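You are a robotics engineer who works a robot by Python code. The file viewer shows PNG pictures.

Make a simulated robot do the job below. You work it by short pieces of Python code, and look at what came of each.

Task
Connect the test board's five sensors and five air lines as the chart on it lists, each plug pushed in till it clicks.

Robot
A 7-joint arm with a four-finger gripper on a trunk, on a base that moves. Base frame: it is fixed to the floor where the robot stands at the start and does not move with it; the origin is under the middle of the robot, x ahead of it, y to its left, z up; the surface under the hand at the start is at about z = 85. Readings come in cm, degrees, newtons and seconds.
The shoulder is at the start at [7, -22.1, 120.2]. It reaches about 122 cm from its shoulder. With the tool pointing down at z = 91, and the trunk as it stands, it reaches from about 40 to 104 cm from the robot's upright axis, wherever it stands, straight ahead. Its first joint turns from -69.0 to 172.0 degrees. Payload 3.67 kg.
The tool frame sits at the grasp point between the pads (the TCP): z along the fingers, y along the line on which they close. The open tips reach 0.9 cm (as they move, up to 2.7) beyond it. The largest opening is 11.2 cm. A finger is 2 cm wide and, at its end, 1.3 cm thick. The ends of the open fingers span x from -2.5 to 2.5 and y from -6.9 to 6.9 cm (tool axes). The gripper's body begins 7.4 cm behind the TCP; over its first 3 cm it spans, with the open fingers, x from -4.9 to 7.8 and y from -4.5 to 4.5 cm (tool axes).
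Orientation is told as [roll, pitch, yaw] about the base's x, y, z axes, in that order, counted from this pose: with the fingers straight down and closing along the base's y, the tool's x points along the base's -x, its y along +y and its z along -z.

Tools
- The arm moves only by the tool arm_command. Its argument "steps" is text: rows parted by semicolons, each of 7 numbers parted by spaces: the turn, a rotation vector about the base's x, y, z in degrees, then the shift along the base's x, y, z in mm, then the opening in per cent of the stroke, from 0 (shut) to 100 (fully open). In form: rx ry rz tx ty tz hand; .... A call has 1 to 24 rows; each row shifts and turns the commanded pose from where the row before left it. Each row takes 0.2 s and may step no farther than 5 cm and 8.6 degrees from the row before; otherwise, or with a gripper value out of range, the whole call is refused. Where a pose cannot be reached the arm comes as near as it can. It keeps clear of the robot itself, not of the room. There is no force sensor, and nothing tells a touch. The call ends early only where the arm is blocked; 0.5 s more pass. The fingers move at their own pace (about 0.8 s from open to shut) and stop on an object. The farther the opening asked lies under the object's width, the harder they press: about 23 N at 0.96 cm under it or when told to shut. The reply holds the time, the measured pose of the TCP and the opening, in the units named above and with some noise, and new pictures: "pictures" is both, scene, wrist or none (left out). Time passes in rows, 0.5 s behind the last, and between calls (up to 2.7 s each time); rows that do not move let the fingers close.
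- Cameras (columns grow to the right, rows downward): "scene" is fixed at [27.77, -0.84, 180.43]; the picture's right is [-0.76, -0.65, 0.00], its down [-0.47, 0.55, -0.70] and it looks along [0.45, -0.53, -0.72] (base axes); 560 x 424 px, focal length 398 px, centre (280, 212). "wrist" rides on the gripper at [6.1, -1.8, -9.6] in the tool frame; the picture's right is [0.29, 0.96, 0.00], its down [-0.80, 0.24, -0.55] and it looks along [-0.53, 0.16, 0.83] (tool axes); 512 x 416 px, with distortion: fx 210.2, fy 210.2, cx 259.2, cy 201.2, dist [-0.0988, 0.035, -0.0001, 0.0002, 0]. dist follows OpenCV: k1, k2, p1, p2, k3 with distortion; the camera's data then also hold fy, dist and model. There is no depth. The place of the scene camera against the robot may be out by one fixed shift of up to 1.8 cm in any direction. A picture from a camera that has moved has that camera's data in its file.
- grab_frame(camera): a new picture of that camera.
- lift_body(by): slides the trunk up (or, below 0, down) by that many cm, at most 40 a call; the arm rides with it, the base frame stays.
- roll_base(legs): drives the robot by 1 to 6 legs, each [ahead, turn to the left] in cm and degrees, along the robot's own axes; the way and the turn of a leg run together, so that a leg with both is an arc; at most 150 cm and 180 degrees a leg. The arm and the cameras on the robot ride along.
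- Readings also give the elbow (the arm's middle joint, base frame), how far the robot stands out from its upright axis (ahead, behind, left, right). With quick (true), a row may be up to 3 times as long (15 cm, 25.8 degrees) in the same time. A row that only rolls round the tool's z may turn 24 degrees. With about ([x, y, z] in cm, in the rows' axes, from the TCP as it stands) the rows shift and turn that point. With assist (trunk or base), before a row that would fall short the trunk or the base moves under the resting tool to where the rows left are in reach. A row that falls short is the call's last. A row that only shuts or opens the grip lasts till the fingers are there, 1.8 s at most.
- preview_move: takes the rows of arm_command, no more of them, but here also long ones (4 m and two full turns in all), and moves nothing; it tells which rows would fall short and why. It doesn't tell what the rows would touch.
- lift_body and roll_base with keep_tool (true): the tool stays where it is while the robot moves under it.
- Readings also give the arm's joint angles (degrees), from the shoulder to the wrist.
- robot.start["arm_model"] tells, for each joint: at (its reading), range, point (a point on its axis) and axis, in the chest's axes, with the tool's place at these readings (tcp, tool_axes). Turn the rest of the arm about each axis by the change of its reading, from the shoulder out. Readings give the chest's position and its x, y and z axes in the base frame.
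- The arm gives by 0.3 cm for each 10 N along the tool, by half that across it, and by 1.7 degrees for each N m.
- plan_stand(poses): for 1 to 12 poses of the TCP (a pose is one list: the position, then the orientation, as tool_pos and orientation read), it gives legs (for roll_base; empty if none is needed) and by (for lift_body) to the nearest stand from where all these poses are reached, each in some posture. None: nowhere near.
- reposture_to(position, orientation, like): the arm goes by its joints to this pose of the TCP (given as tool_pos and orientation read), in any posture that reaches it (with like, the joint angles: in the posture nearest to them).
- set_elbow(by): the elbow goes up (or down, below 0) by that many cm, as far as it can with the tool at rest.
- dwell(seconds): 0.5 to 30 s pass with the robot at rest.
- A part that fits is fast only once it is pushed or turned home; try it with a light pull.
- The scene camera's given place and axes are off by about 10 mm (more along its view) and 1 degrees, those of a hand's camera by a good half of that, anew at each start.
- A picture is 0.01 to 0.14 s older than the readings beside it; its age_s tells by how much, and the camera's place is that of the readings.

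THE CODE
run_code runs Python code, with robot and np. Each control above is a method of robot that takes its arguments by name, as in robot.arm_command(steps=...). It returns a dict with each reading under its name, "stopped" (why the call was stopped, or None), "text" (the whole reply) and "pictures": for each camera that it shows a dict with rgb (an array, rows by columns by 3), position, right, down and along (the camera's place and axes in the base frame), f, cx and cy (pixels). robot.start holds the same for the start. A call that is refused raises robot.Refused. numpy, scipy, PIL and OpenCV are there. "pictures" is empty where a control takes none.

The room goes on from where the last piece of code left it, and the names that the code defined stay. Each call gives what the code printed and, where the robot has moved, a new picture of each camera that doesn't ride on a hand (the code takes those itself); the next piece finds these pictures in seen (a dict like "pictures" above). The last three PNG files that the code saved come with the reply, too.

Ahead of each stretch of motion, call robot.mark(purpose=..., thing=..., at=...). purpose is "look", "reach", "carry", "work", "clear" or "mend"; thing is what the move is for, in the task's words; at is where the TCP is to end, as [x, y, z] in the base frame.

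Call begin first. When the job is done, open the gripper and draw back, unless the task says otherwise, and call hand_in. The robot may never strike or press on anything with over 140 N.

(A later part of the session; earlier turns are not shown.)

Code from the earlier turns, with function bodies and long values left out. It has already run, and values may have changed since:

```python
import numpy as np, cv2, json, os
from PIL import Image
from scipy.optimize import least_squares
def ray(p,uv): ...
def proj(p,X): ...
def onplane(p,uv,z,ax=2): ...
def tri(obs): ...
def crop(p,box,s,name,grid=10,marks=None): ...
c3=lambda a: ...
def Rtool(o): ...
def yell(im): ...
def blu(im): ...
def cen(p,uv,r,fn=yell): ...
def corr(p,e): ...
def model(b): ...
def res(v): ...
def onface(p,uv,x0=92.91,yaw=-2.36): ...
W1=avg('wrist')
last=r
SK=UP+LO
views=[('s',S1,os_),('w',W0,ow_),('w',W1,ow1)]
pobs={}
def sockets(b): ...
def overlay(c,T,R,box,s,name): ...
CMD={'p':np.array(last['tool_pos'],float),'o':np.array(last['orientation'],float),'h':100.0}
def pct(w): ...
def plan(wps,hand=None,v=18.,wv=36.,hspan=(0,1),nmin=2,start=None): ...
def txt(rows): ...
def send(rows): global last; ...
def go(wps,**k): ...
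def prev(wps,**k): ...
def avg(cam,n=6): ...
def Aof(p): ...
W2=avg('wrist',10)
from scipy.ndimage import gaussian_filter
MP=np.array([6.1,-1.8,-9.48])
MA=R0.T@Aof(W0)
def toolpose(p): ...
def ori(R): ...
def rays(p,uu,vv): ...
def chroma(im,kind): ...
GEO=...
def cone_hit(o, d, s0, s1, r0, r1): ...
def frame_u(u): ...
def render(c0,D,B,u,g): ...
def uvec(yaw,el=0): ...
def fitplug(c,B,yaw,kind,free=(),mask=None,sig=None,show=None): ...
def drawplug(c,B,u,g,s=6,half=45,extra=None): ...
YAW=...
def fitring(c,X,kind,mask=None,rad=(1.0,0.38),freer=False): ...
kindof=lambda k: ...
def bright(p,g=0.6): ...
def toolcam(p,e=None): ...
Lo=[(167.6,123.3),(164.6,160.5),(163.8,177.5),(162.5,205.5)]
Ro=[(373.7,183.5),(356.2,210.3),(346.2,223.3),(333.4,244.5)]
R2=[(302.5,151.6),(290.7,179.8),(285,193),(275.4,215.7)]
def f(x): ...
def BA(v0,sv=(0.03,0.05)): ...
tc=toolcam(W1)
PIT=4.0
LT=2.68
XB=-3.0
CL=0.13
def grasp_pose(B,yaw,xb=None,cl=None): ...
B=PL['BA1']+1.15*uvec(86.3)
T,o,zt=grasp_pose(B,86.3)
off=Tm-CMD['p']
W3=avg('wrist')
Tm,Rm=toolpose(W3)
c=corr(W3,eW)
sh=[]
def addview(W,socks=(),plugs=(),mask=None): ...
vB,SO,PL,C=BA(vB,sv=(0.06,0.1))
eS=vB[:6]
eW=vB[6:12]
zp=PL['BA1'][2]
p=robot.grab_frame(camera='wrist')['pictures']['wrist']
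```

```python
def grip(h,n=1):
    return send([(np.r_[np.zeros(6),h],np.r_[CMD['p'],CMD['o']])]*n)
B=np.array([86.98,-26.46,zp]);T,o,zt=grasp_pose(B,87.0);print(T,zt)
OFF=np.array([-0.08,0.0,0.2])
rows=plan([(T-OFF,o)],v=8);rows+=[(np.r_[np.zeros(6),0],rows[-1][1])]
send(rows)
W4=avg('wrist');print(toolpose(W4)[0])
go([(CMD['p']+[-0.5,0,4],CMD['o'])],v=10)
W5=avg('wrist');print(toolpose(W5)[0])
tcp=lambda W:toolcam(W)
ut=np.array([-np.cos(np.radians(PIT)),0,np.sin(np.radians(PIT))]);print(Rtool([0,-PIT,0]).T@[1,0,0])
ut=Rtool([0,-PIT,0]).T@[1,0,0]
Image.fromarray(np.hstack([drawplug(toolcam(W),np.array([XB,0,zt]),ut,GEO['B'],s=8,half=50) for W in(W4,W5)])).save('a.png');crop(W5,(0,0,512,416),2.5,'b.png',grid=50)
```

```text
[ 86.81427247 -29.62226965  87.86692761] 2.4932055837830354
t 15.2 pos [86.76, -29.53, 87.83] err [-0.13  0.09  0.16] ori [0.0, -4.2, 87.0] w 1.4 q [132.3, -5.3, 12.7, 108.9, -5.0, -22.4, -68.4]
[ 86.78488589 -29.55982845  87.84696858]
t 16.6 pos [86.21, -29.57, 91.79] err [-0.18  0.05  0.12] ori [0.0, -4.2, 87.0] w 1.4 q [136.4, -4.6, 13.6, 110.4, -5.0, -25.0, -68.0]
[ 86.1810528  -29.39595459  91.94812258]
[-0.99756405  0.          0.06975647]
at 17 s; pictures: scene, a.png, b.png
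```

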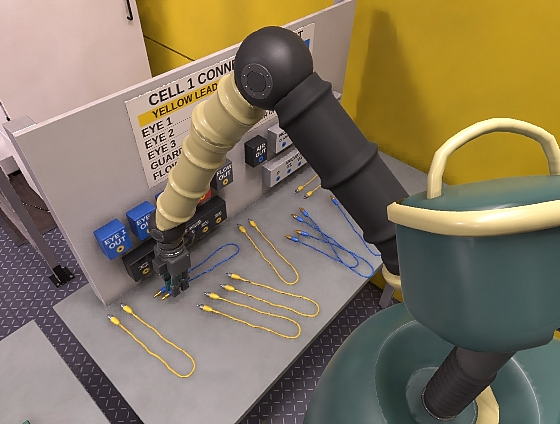

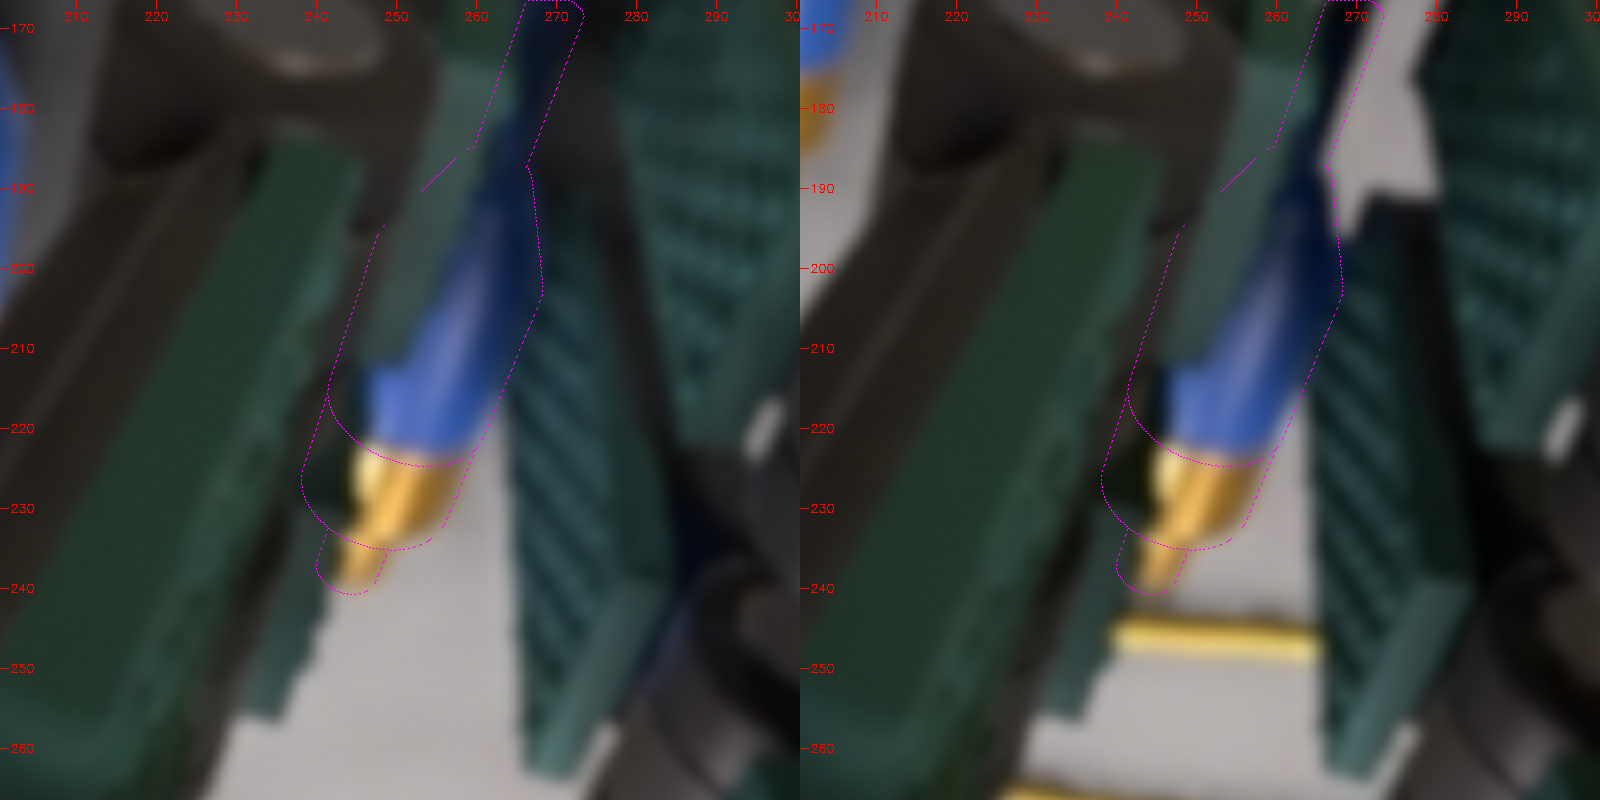

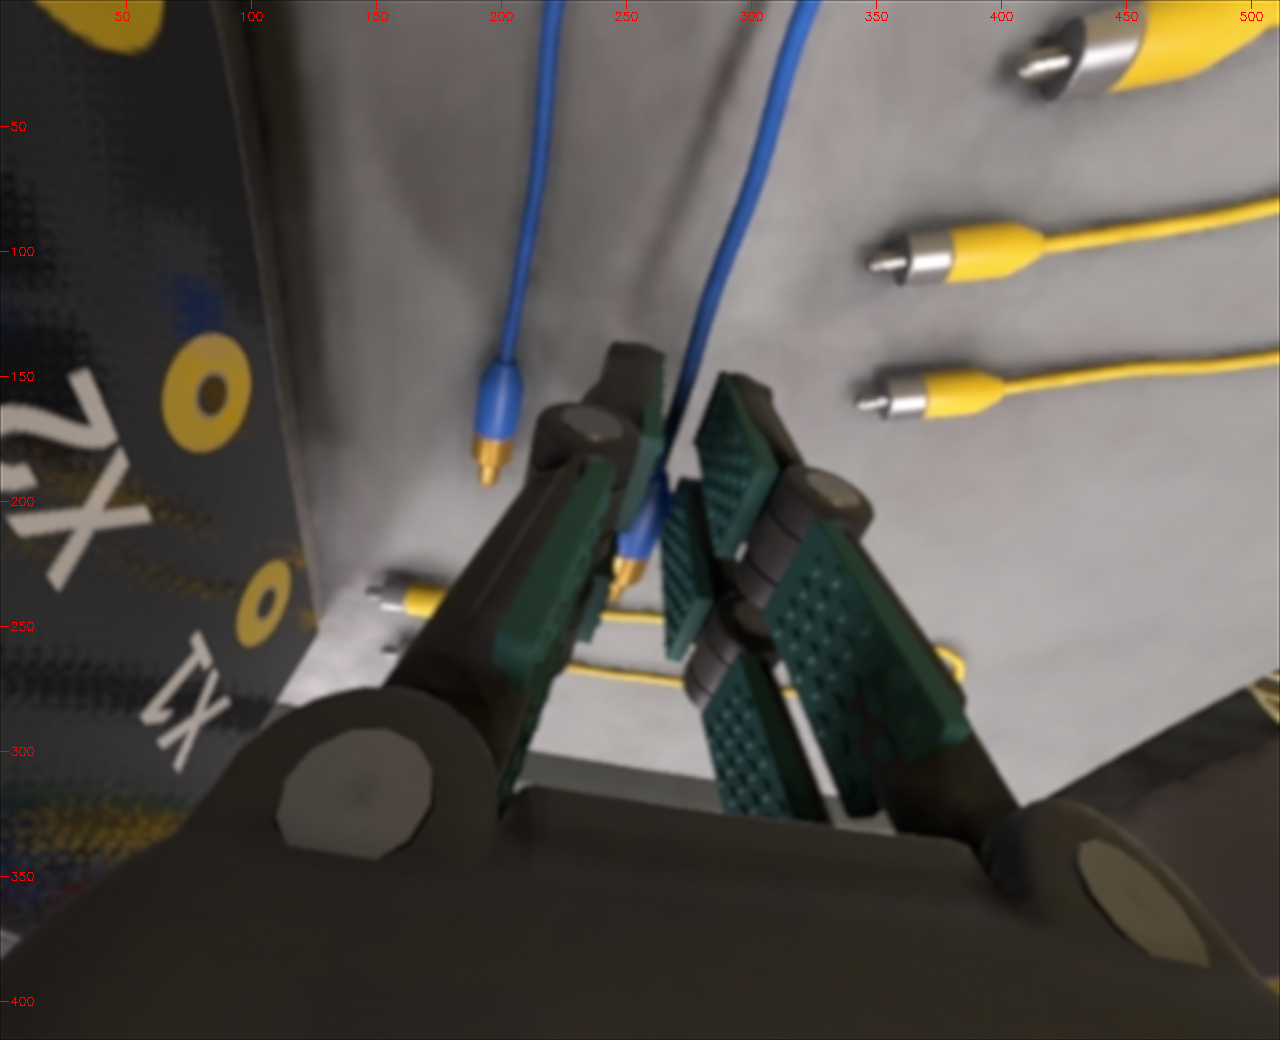

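```python
OFF=np.array([-0.16,0.07,0.18]);BY=vB[13]
H=dict(kind='B',B=np.array([-2.95,0,2.5]),u=ut.copy())
def sock_pose(k,d,X=None):
    g=GEO[H['kind']];tip=H['B']+(g['ln']+g['lp'])*H['u'];o=np.array([0,-PIT,BY])
    X=SO[k] if X is None else X
    return X-d*uvec(BY)-Rtool(o)@tip,o
T,o=sock_pose('P',3.5);print(T)
wp=[([82,-35,112],[0,-4,65]),([64,-57,125],[0,-4,10]),([74,-73,112],o),(T-OFF+[-1.5,0.5,2.5],o),(T-OFF,o)]
prev(wp,v=22)
robot.mark(purpose='carry',thing='blue tube plug to socket P of the valve island',at=sock_pose('P',-1.1)[0].round(1).tolist())
go(wp,v=22)
W6=avg('wrist');S6=avg('scene');print(toolpose(W6)[0]-CMD['p'])
crop(W6,(0,0,512,416),2.5,'b.png',grid=50,marks=proj(corr(W6,eW),[SO[k] for k in['P','V1','V2','V3']]));crop(S6,(120,130,400,330),5,'a.png',grid=20)
```

```text
[ 83.546035   -78.31551256  95.68290967]
25 rows
every row is in reach
t 24.3 pos [83.22, -78.34, 95.62] err [-0.49  0.05  0.12] ori [0.1, -4.1, -2.3] w 1.4 q [135.2, 77.0, 35.6, 108.9, -86.5, -74.2, 31.2]
[-0.40814142  0.14207597  0.23169352]
at 24 s; pictures: scene, b.png, a.png
```

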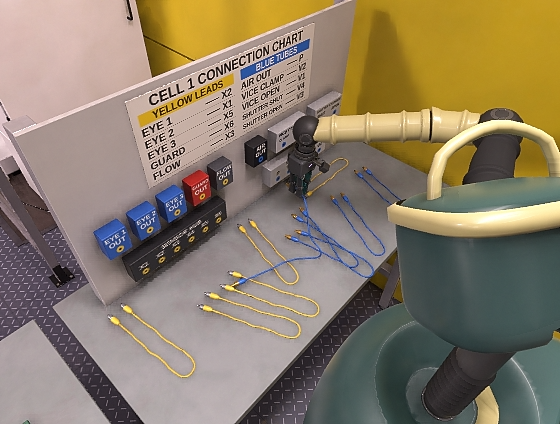

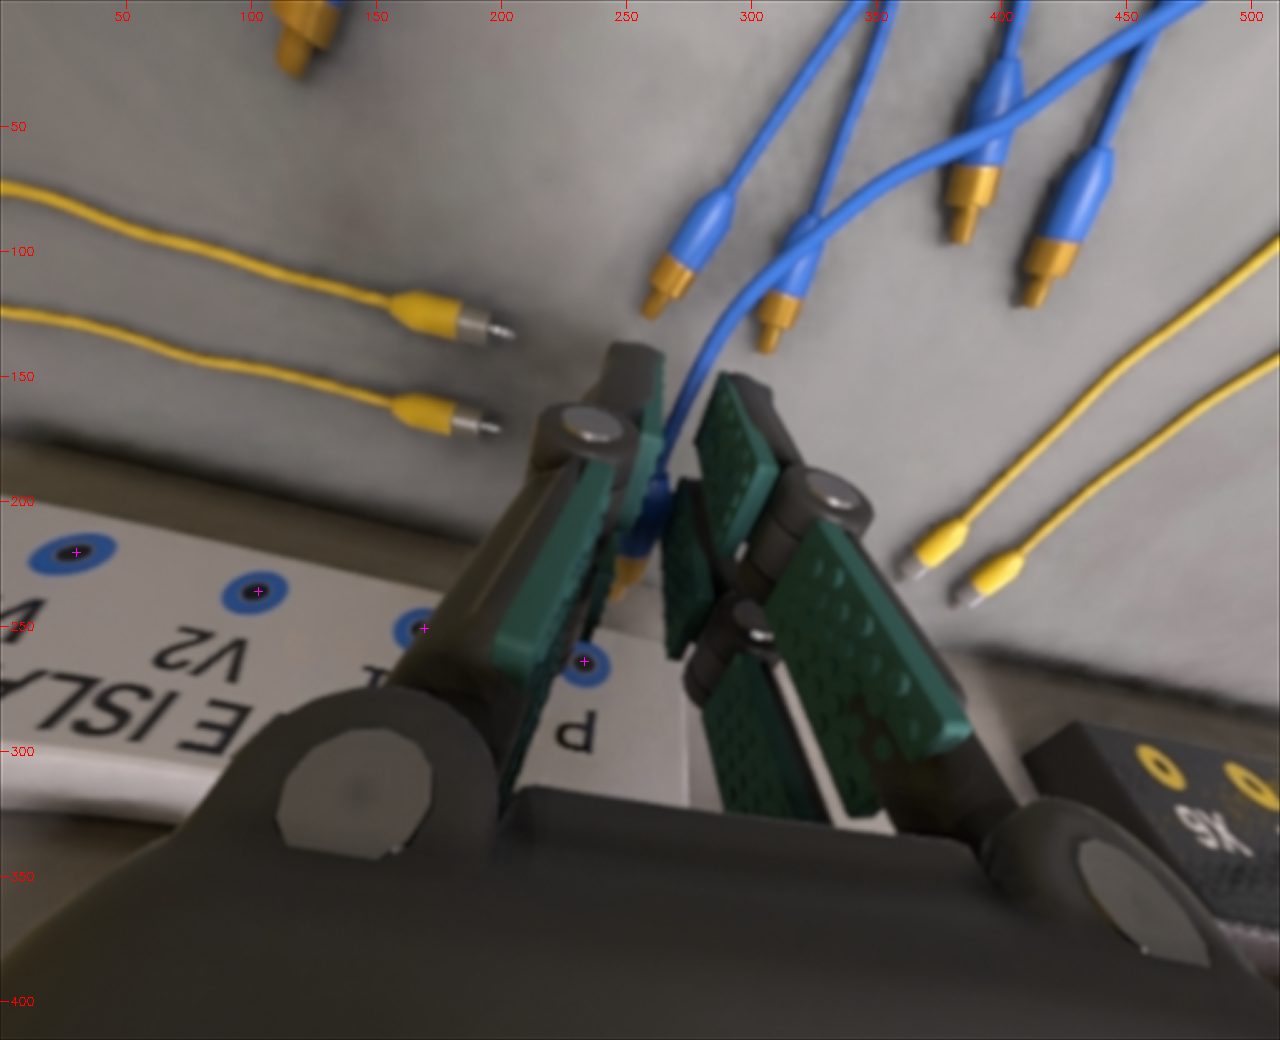

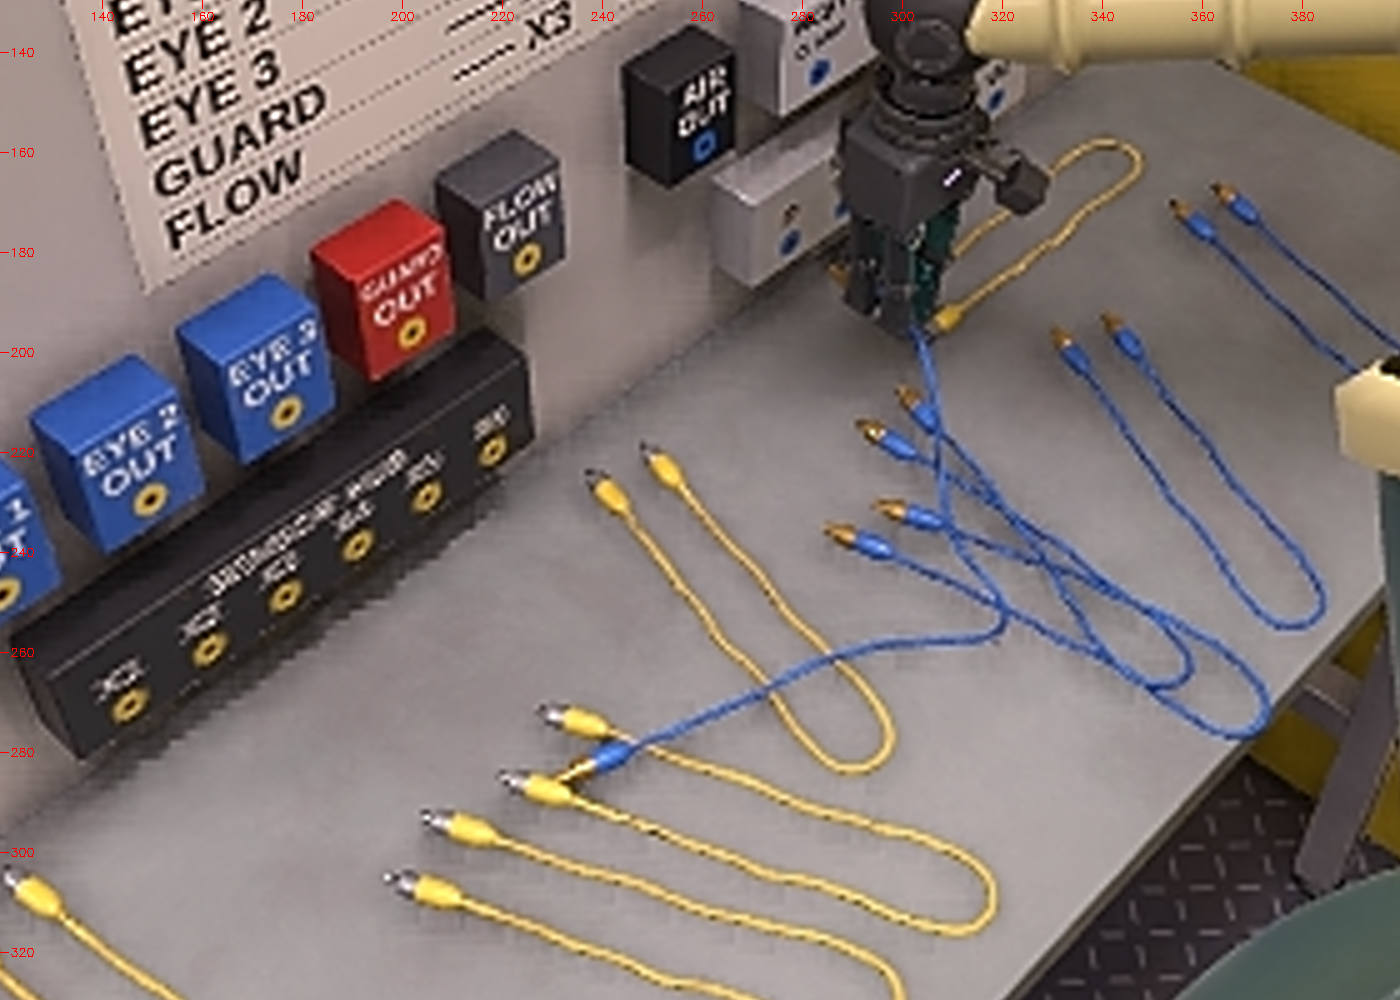

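```python
print(last['text'])
crop(bright(W6,0.7),(195,170,305,320),9,'a.png');crop(S6,(125,15,325,185),7,'b.png',grid=0)
```

```text
clock: 24.3
tool_pos: [83.22, -78.34, 95.62]
orientation: [0.1, -4.1, -2.3]
grip_width: 1.4
joint angles: [135.2, 77.0, 35.6, 108.9, -86.5, -74.2, 31.2]
elbow: [38.59, -97.33, 127.5]
joints allow a turn about the tool's z of: [140.0, -200.0]
trunk travel left (down, up): [-65.0, 19.0]
robot x, y, heading: [18.05, -25.0, 1.8]
stands out: [68.4, 28.0, 30.0, 81.2]
chest position: [17.75, -25.47, 119.77]
chest axes: [[0.9996, 0.0271, -0.0002], [-0.0271, 0.9996, 0.0008], [0.0002, -0.0008, 1.0]]
at 24 s; pictures: a.png, b.png
```

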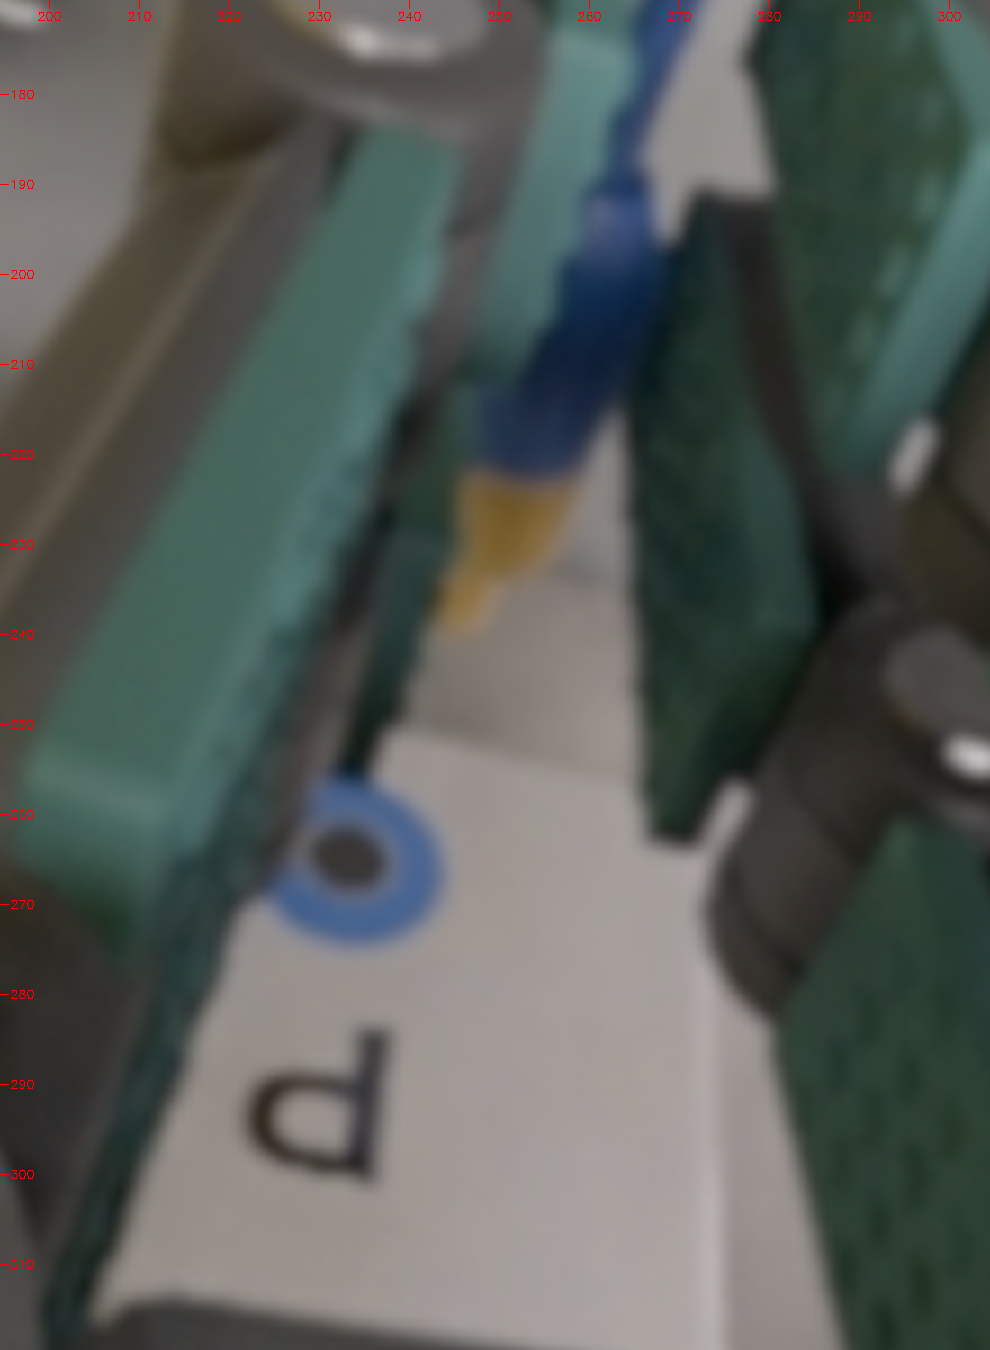

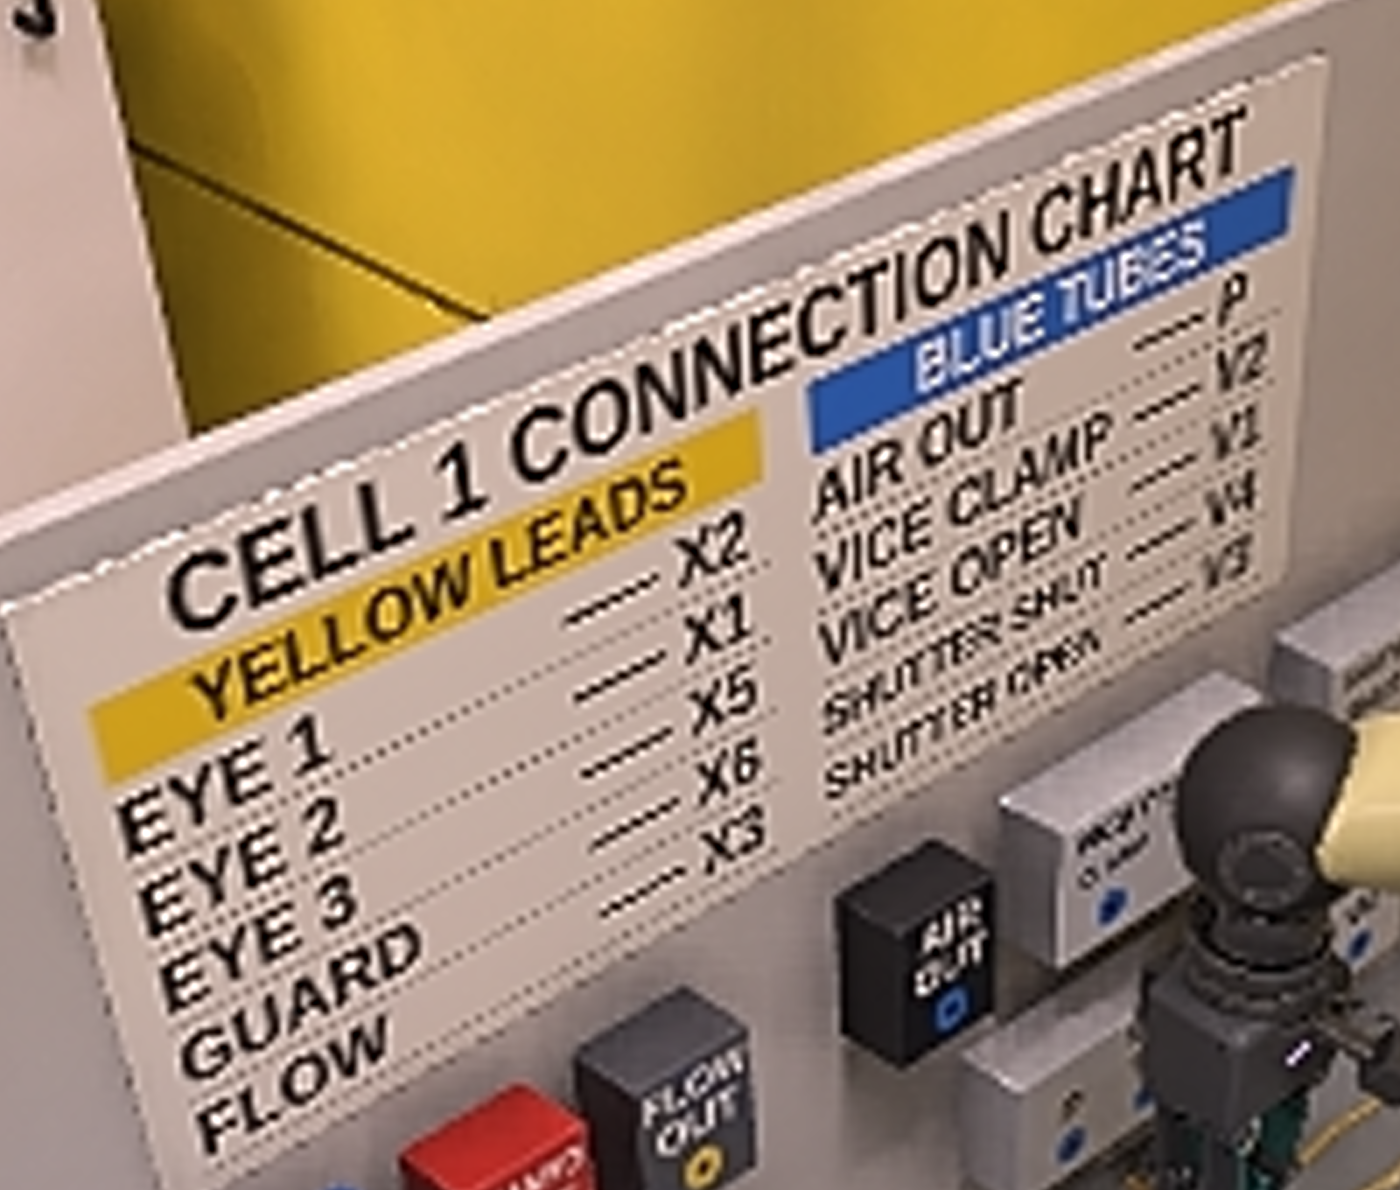

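```python
MK=np.zeros((416,512),np.uint8)
for pl in([(245,242),(241.5,250),(238,258),(231,259),(227,269),(222.5,272),(208,313),(214,311.5),(286,318),(279,286),(271,272),(264,264),(263,235),(254,237),(250,242)],[(0,0),(511,0),(511,400),(480,370),(440,317),(412,316),(388,272),(352,215),(352,200),(332,183),(305,145),(268,134),(240,133),(232,155),(210,163),(207,195),(151,273),(108,283),(70,328),(0,370)]):
    cv2.fillPoly(MK,[np.round(pl).astype(np.int32)],1)
MK=MK>0
YAW.update(YE1=88,YE2=88,BB2=-16,BC1=15,YD1=-15,YD2=-12)
addview(W6,['P','V2','V3','X6'],['YE1','YE2','BB2','BC1','YD1','YD2'],mask=MK)
def doBA():
    global vB,SO,PL,C,eS,eW,zp,BY
    vB,SO,PL,C=BA(vB,sv=(0.07,0.08));eS=vB[:6];eW=vB[6:12];zp=PL['BA1'][2];BY=vB[13];print('last view',vB[-6:].round(2))
doBA()
def inhand(W,verbose=True):
    # axial place of the held plug from the body/collar edge
    tc=toolcam(W);g=GEO[H['kind']];F=frame_u(H['u']);top=F[:,2]*np.sign(-F[2,2]);side=np.array([0,1.,0])
    ss=np.linspace(-0.9,0.8,69);I=chroma(W['rgb'],H['kind']);P=[]
    for a in np.radians([0,10,20,30]):
        q=proj(tc,H['B']+np.outer(ss,H['u'])+0.7*(np.cos(a)*top+np.sin(a)*side)).astype(np.float32)
        P.append(cv2.remap(I,q[:,0:1],q[:,1:2],cv2.INTER_LINEAR).ravel())
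    P=np.mean(P,0);gr=-np.gradient(gaussian_filter(P,1.5));i=np.argmax(gr);w=np.clip(gr-0.4*gr[i],0,None)*(np.abs(ss-ss[i])<0.35);s=(w*ss).sum()/w.sum()
    if verbose: print('edge shift along axis',round(s,3),'step',(P[:10].mean()-P[-10:].mean()).round(2))
    return s
for W in(W4,W5,W6): inhand(W)
def truepose(c):
    tc=toolcam(c);R=Aof(c)@Aof(tc).T;return c['position']-R@tc['position'],R
Tt,Rt=truepose(C[-1]);print('true-CMD',(Tt-CMD['p']).round(2),ori(Rt).round(2))
g=GEO['B'];H['B']=H['B']+inhand(W6)*H['u'];tip=Tt+Rt@(H['B']+(g['ln']+g['lp'])*H['u']);print('socket - tip',(frame_u(uvec(BY)).T@(SO['P']-tip)).round(2),SO['P'].round(2))
Image.fromarray(drawplug(toolcam(W6),H['B'],H['u'],g,s=9,half=55)).save('a.png')
```

```text
P [-0.   -0.01  0.06] 4.1
V2 [-0.   -0.06  0.03] 5.0
V3 [-0.   -0.01  0.01] 5.6
X6 [0.   0.04 0.15] 4.8
YE1 [ 0.01 -0.07  0.  ] 87.8 0.04
YE2 [-0.01 -0.02  0.  ] 87.3 0.05
BB2 [0.1  0.01 0.  ] -17.6 0.04
BC1 [0.11 0.17 0.  ] 15.2 0.07
YD1 [0.04 0.21 0.  ] -11.7 0.06
YD2 [0.08 0.13 0.  ] -11.5 0.05
rms 0.45 eS [-0.99 -0.21 -2.3   0.21  1.38 -0.88] eW [-0.28 -0.04  0.3   0.19 -0.24 -0.17] +- [0.03 0.03 0.04 0.1  0.09 0.09]
board [ 93.8   -2.15 106.42  93.43] +- [0.07 0.11 0.07 0.07] plug z 85.62 0.08
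last view [-0.   -0.02  0.03  0.03 -0.05 -0.05]
edge shift along axis -0.022 step 0.9
edge shift along axis -0.021 step 0.88
edge shift along axis -0.08 step 0.84
true-CMD [-0.41  0.13  0.19] [ 0.13 -4.08 -2.32]
edge shift along axis -0.08 step 0.84
socket - tip [ 3.82 -0.06  0.01] [ 92.35 -78.67  93.42]
at 24 s; pictures: a.png
```

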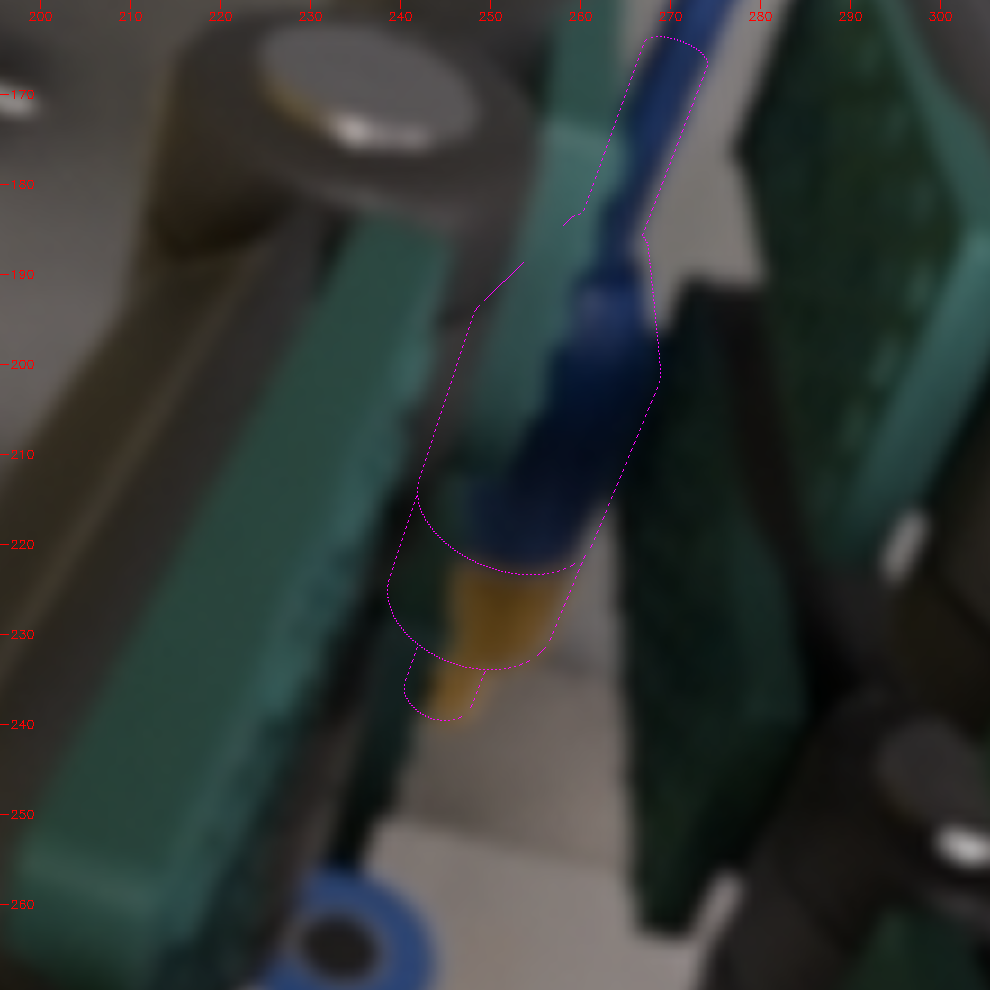

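```python
Fb=frame_u(uvec(BY))
def shift(d,v=5,nmin=2,hand=None):
    return go([(CMD['p']+frame_u(uvec(BY))@np.array(d,float),CMD['o'])],v=v,nmin=nmin,hand=hand)
def ringpts(X,r_):
    t=np.linspace(0,6.283,40);return X+r_*(np.outer(np.cos(t),Fb[:,1])+np.outer(np.sin(t),Fb[:,2]))
def status(k,W,name=None,half=45):
    c=corr(W,eW);T,R=truepose(c);g=GEO[H['kind']];s=inhand(W);tip=T+R@(H['B']+(s+g['ln']+g['lp'])*H['u'])
    print('socket - tip',(Fb.T@(SO[k]-tip)).round(2),'read-CMD',(Fb.T@((T+np.array(last['tool_pos']))/2-CMD['p'])).round(2))
    c=dict(c);c['rgb']=bright(W,0.7)
    o=drawplug(c,T+R@(H['B']+s*H['u']),R@H['u'],g,s=8,half=half,extra=[ringpts(SO[k],0.99),ringpts(SO[k],0.35)])
    if name: Image.fromarray(o).save(name)
    return o
robot.mark(purpose='work',thing='blue tube plug into socket P',at=sock_pose('P',-1.1)[0].round(1).tolist())
shift([3.82+0.1,-0.06,0.01],v=6)
W7=avg('wrist');status('P',W7,'a.png');S7=avg('scene');crop(S7,(260,155,310,205),16,'b.png')
```

```text
t 26.0 pos [87.5, -78.6, 95.6] err [-0.12 -0.01  0.09] ori [0.0, -3.9, -2.2] w 1.4 q [131.9, 71.0, 35.9, 103.1, -82.6, -70.7, 28.9]
edge shift along axis 0.016 step 0.86
socket - tip [-0.31  0.03 -0.02] read-CMD [-0.16  0.03  0.16]
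at 26 s; pictures: scene, a.png, b.png
```

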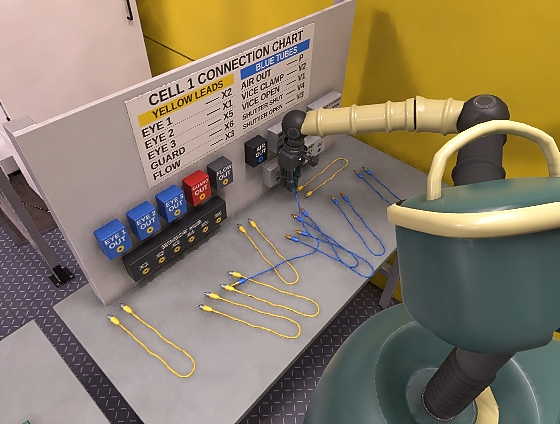

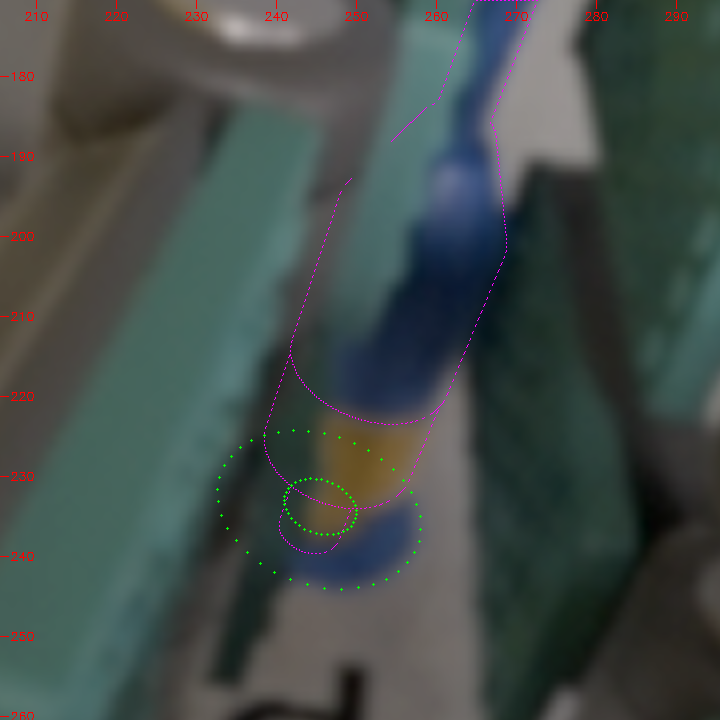

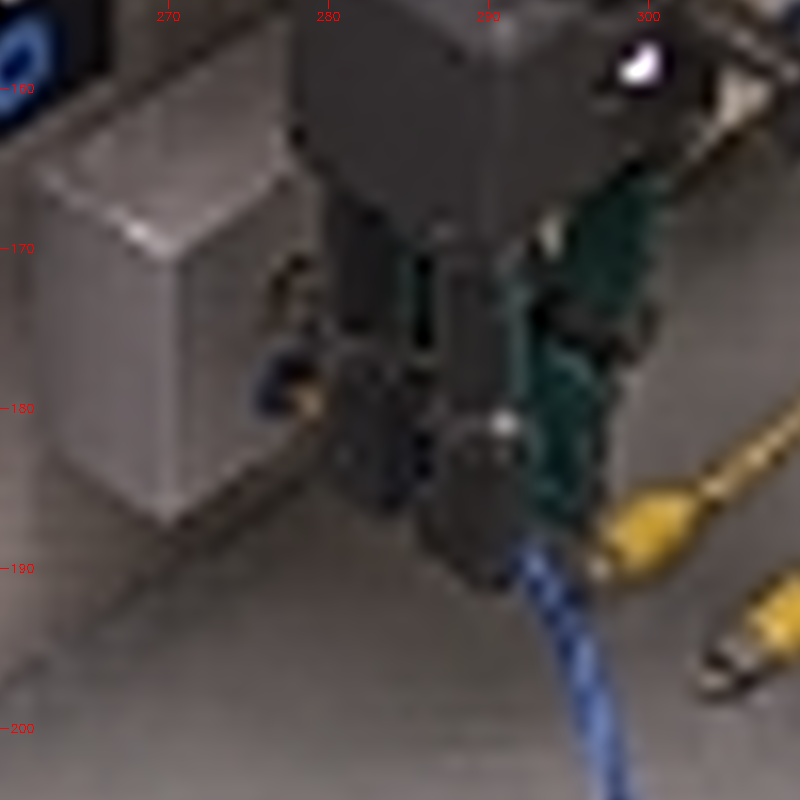

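```python
shift([1.05,0,0],v=2.5)
W8=avg('wrist');status('P',W8,'a.png');S8=avg('scene');crop(S8,(260,155,310,205),16,'b.png')
def ringcheck(W,ks):
    c=corr(W,eW)
    for k in ks:
        X,e,_=fitring(c,SO[k],kindof(k),rad=(0.99,0.35),mask=MK);print(k,(proj(c,X)-proj(c,SO[k])).round(2),(X-SO[k]).round(2),e)
ringcheck(W7,['V1','V2']);ringcheck(W8,['V1','V2']);crop(W8,(0,0,512,416),2.5,'c.png',grid=50)
```

```text
t 27.2 pos [88.11, -78.58, 95.59] err [-0.56  0.05  0.08] ori [0.1, -5.0, -2.4] w 1.4 q [131.4, 70.5, 36.0, 102.5, -82.6, -69.2, 29.0]
edge shift along axis -0.019 step 0.84
socket - tip [-1.07  0.03  0.02] read-CMD [-0.54  0.06  0.08]
V1 [-1.38 -0.27] [-0.   -0.1   0.01] 3.9
V2 [-1.78 -0.42] [-0.   -0.13  0.  ] 4.5
V1 [-1.12 -0.69] [-0.   -0.09 -0.04] 3.8
V2 [-0.8  -0.89] [-0.   -0.1  -0.07] 4.6
at 27 s; pictures: scene, a.png, b.png, c.png
```

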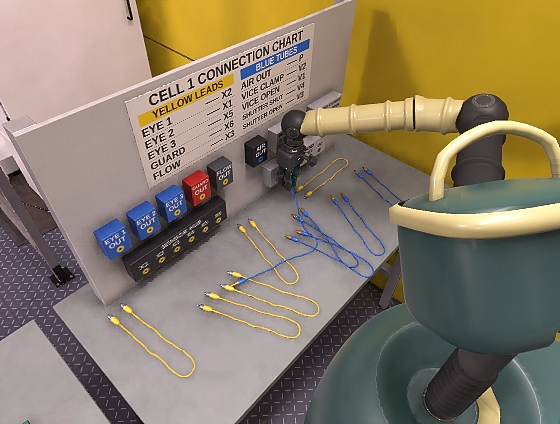

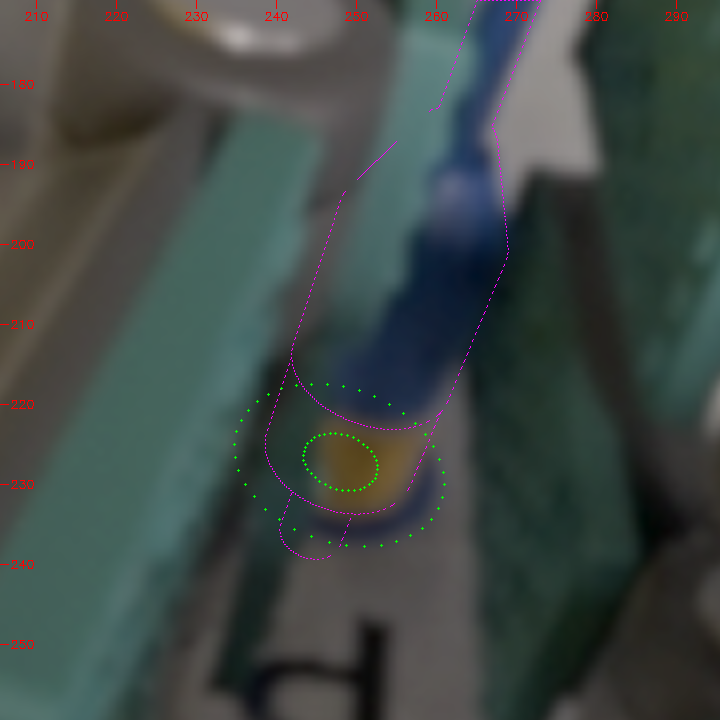

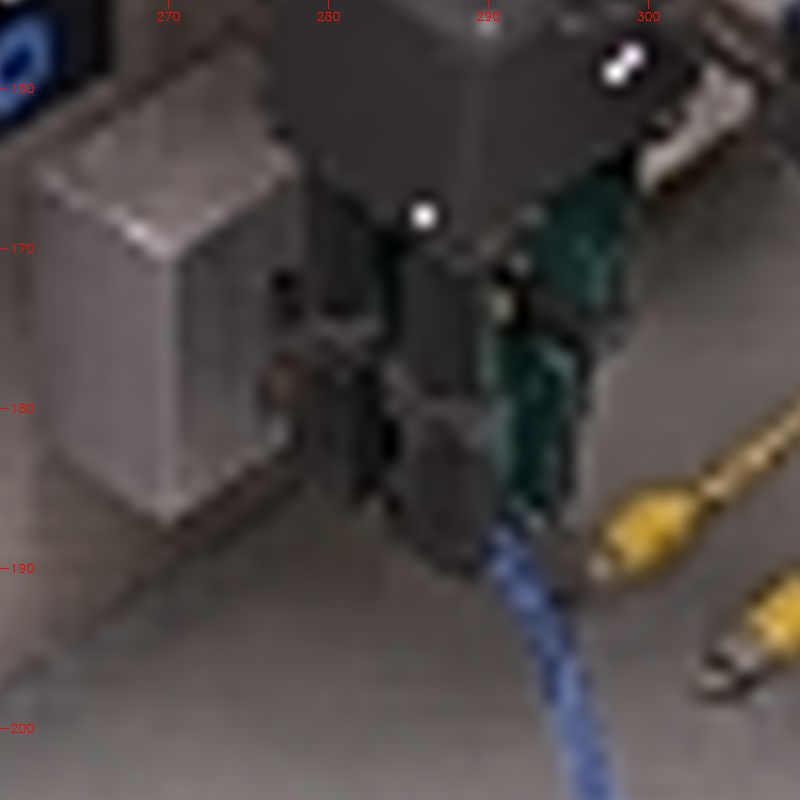

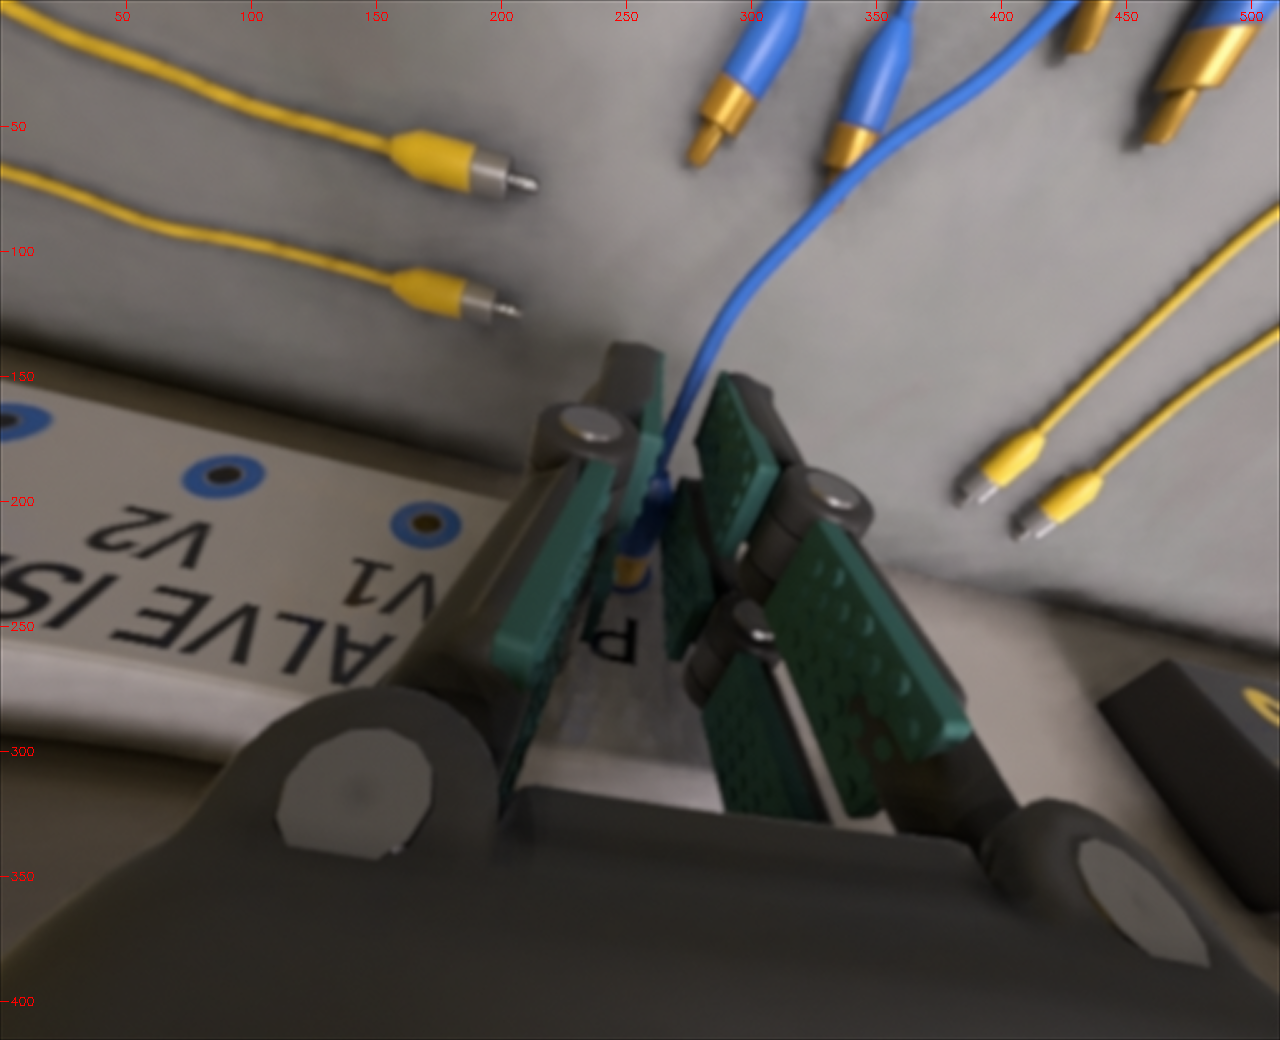

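```python
def vis_pose(W,ks):
    # the camera's shift along the socket axis and across it, from the neighbours' rings
    c=corr(W,eW);D=[]
    for k in ks:
        X,e,_=fitring(c,SO[k],kindof(k),rad=(0.99,0.35),mask=MK);D.append(proj(c,X))
    return np.array(D)
def pivot(pit,pt=(-1.8,0,2.4),d=(0,0,0)):
    o=CMD['o'].copy();o2=o.copy();o2[1]=-pit;P=CMD['p']+Rtool(o)@np.array(pt)+Fb@np.array(d,float)
    return (P-Rtool(o2)@np.array(pt),o2)
go([pivot(6.2)],v=2,wv=6)
W9=avg('wrist');status('P',W9,'a.png');ringcheck(W9,['V1','V2'])
Image.fromarray(np.hstack([crop(bright(W,0.6),(225,180,285,270),9,None) for W in(W7,W8,W9)])).save('b.png')
```

```text
t 28.3 pos [88.32, -78.61, 95.57] err [-0.26  0.02  0.13] ori [0.0, -6.3, -2.6] w 1.4 q [131.9, 71.0, 35.8, 103.2, -83.8, -68.4, 29.9]
edge shift along axis -0.18 step 0.68
socket - tip [-1.03  0.13 -0.09] read-CMD [-0.31  0.01  0.15]
V1 [-2.53 -1.58] [-0.01 -0.21 -0.09] 3.9
V2 [-2.71 -1.77] [-0.01 -0.25 -0.1 ] 4.6
at 28 s; pictures: scene, a.png, b.png
```

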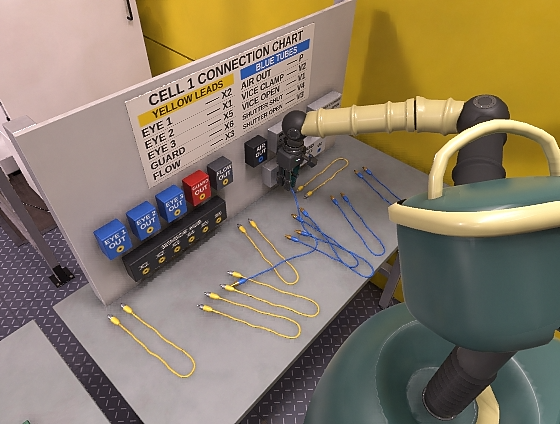

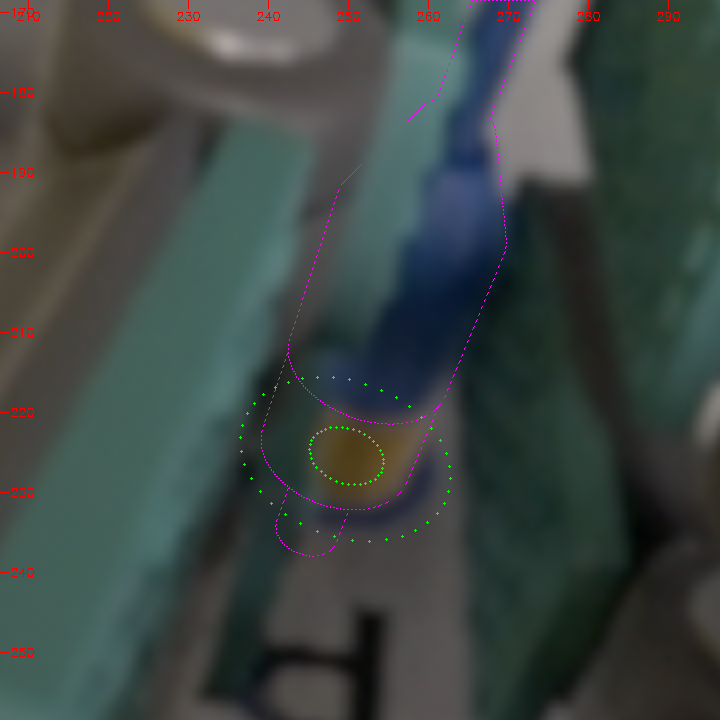

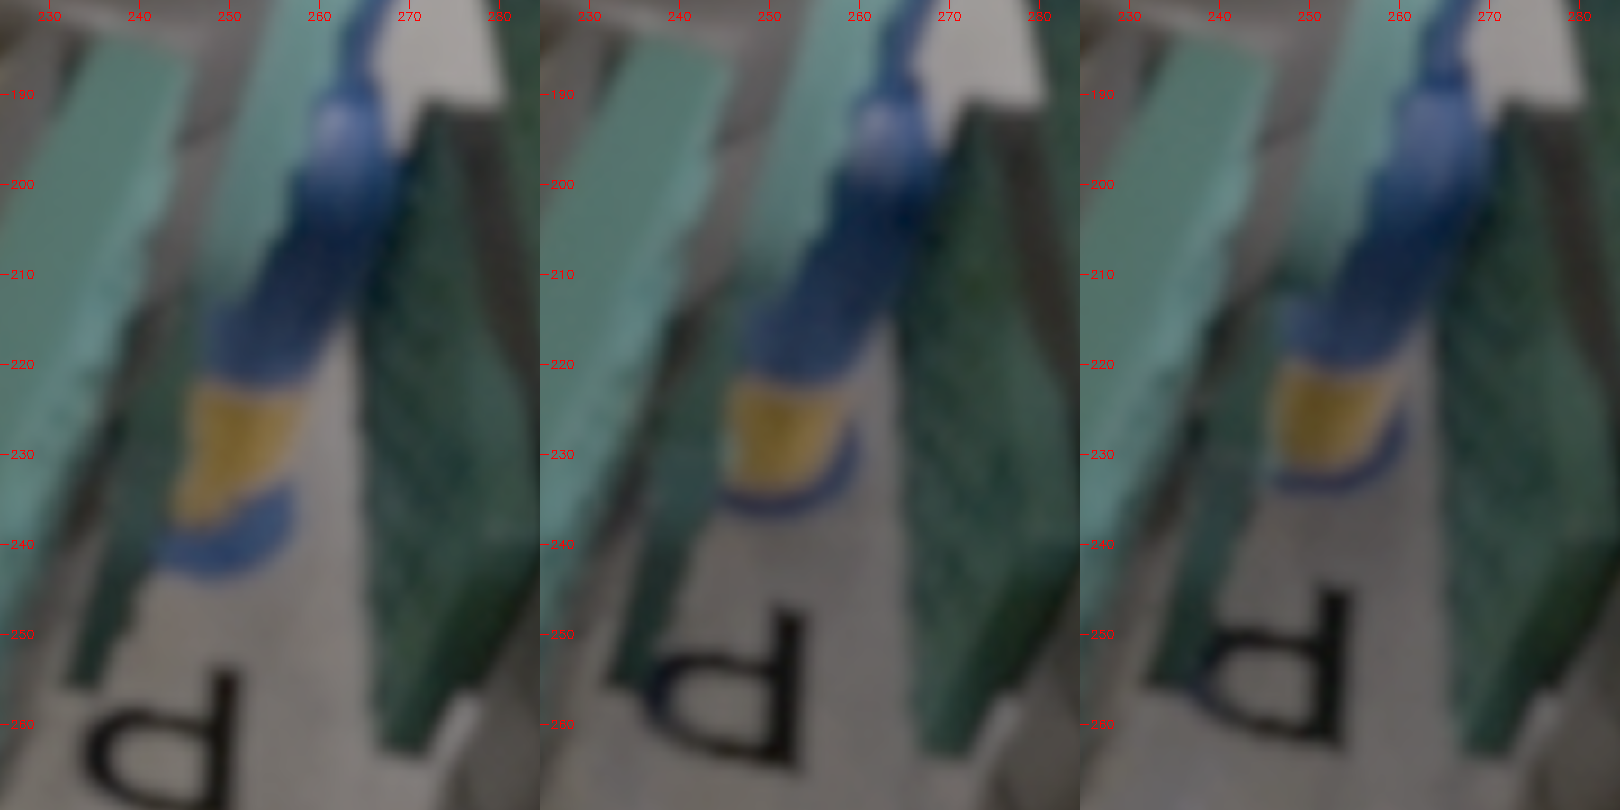

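```python
shift([-0.4,0,0],v=2)
W10=avg('wrist');status('P',W10,'a.png');ringcheck(W10,['V1','V2'])
Image.fromarray(np.hstack([crop(bright(W,0.6),(225,180,285,270),9,None) for W in(W8,W9,W10)])).save('b.png')
```

```text
t 29.3 pos [88.32, -78.62, 95.56] err [ 0.14 -0.01  0.12] ori [0.0, -6.5, -2.6] w 1.4 q [132.1, 71.2, 35.7, 103.3, -84.1, -68.5, 29.8]
edge shift along axis -0.176 step 0.7
socket - tip [-1.03  0.13 -0.09] read-CMD [ 0.09 -0.    0.14]
V1 [-2.61 -1.6 ] [-0.01 -0.22 -0.09] 4.1
V2 [-2.74 -1.75] [-0.01 -0.25 -0.1 ] 4.5
at 29 s; pictures: scene, a.png, b.png
```

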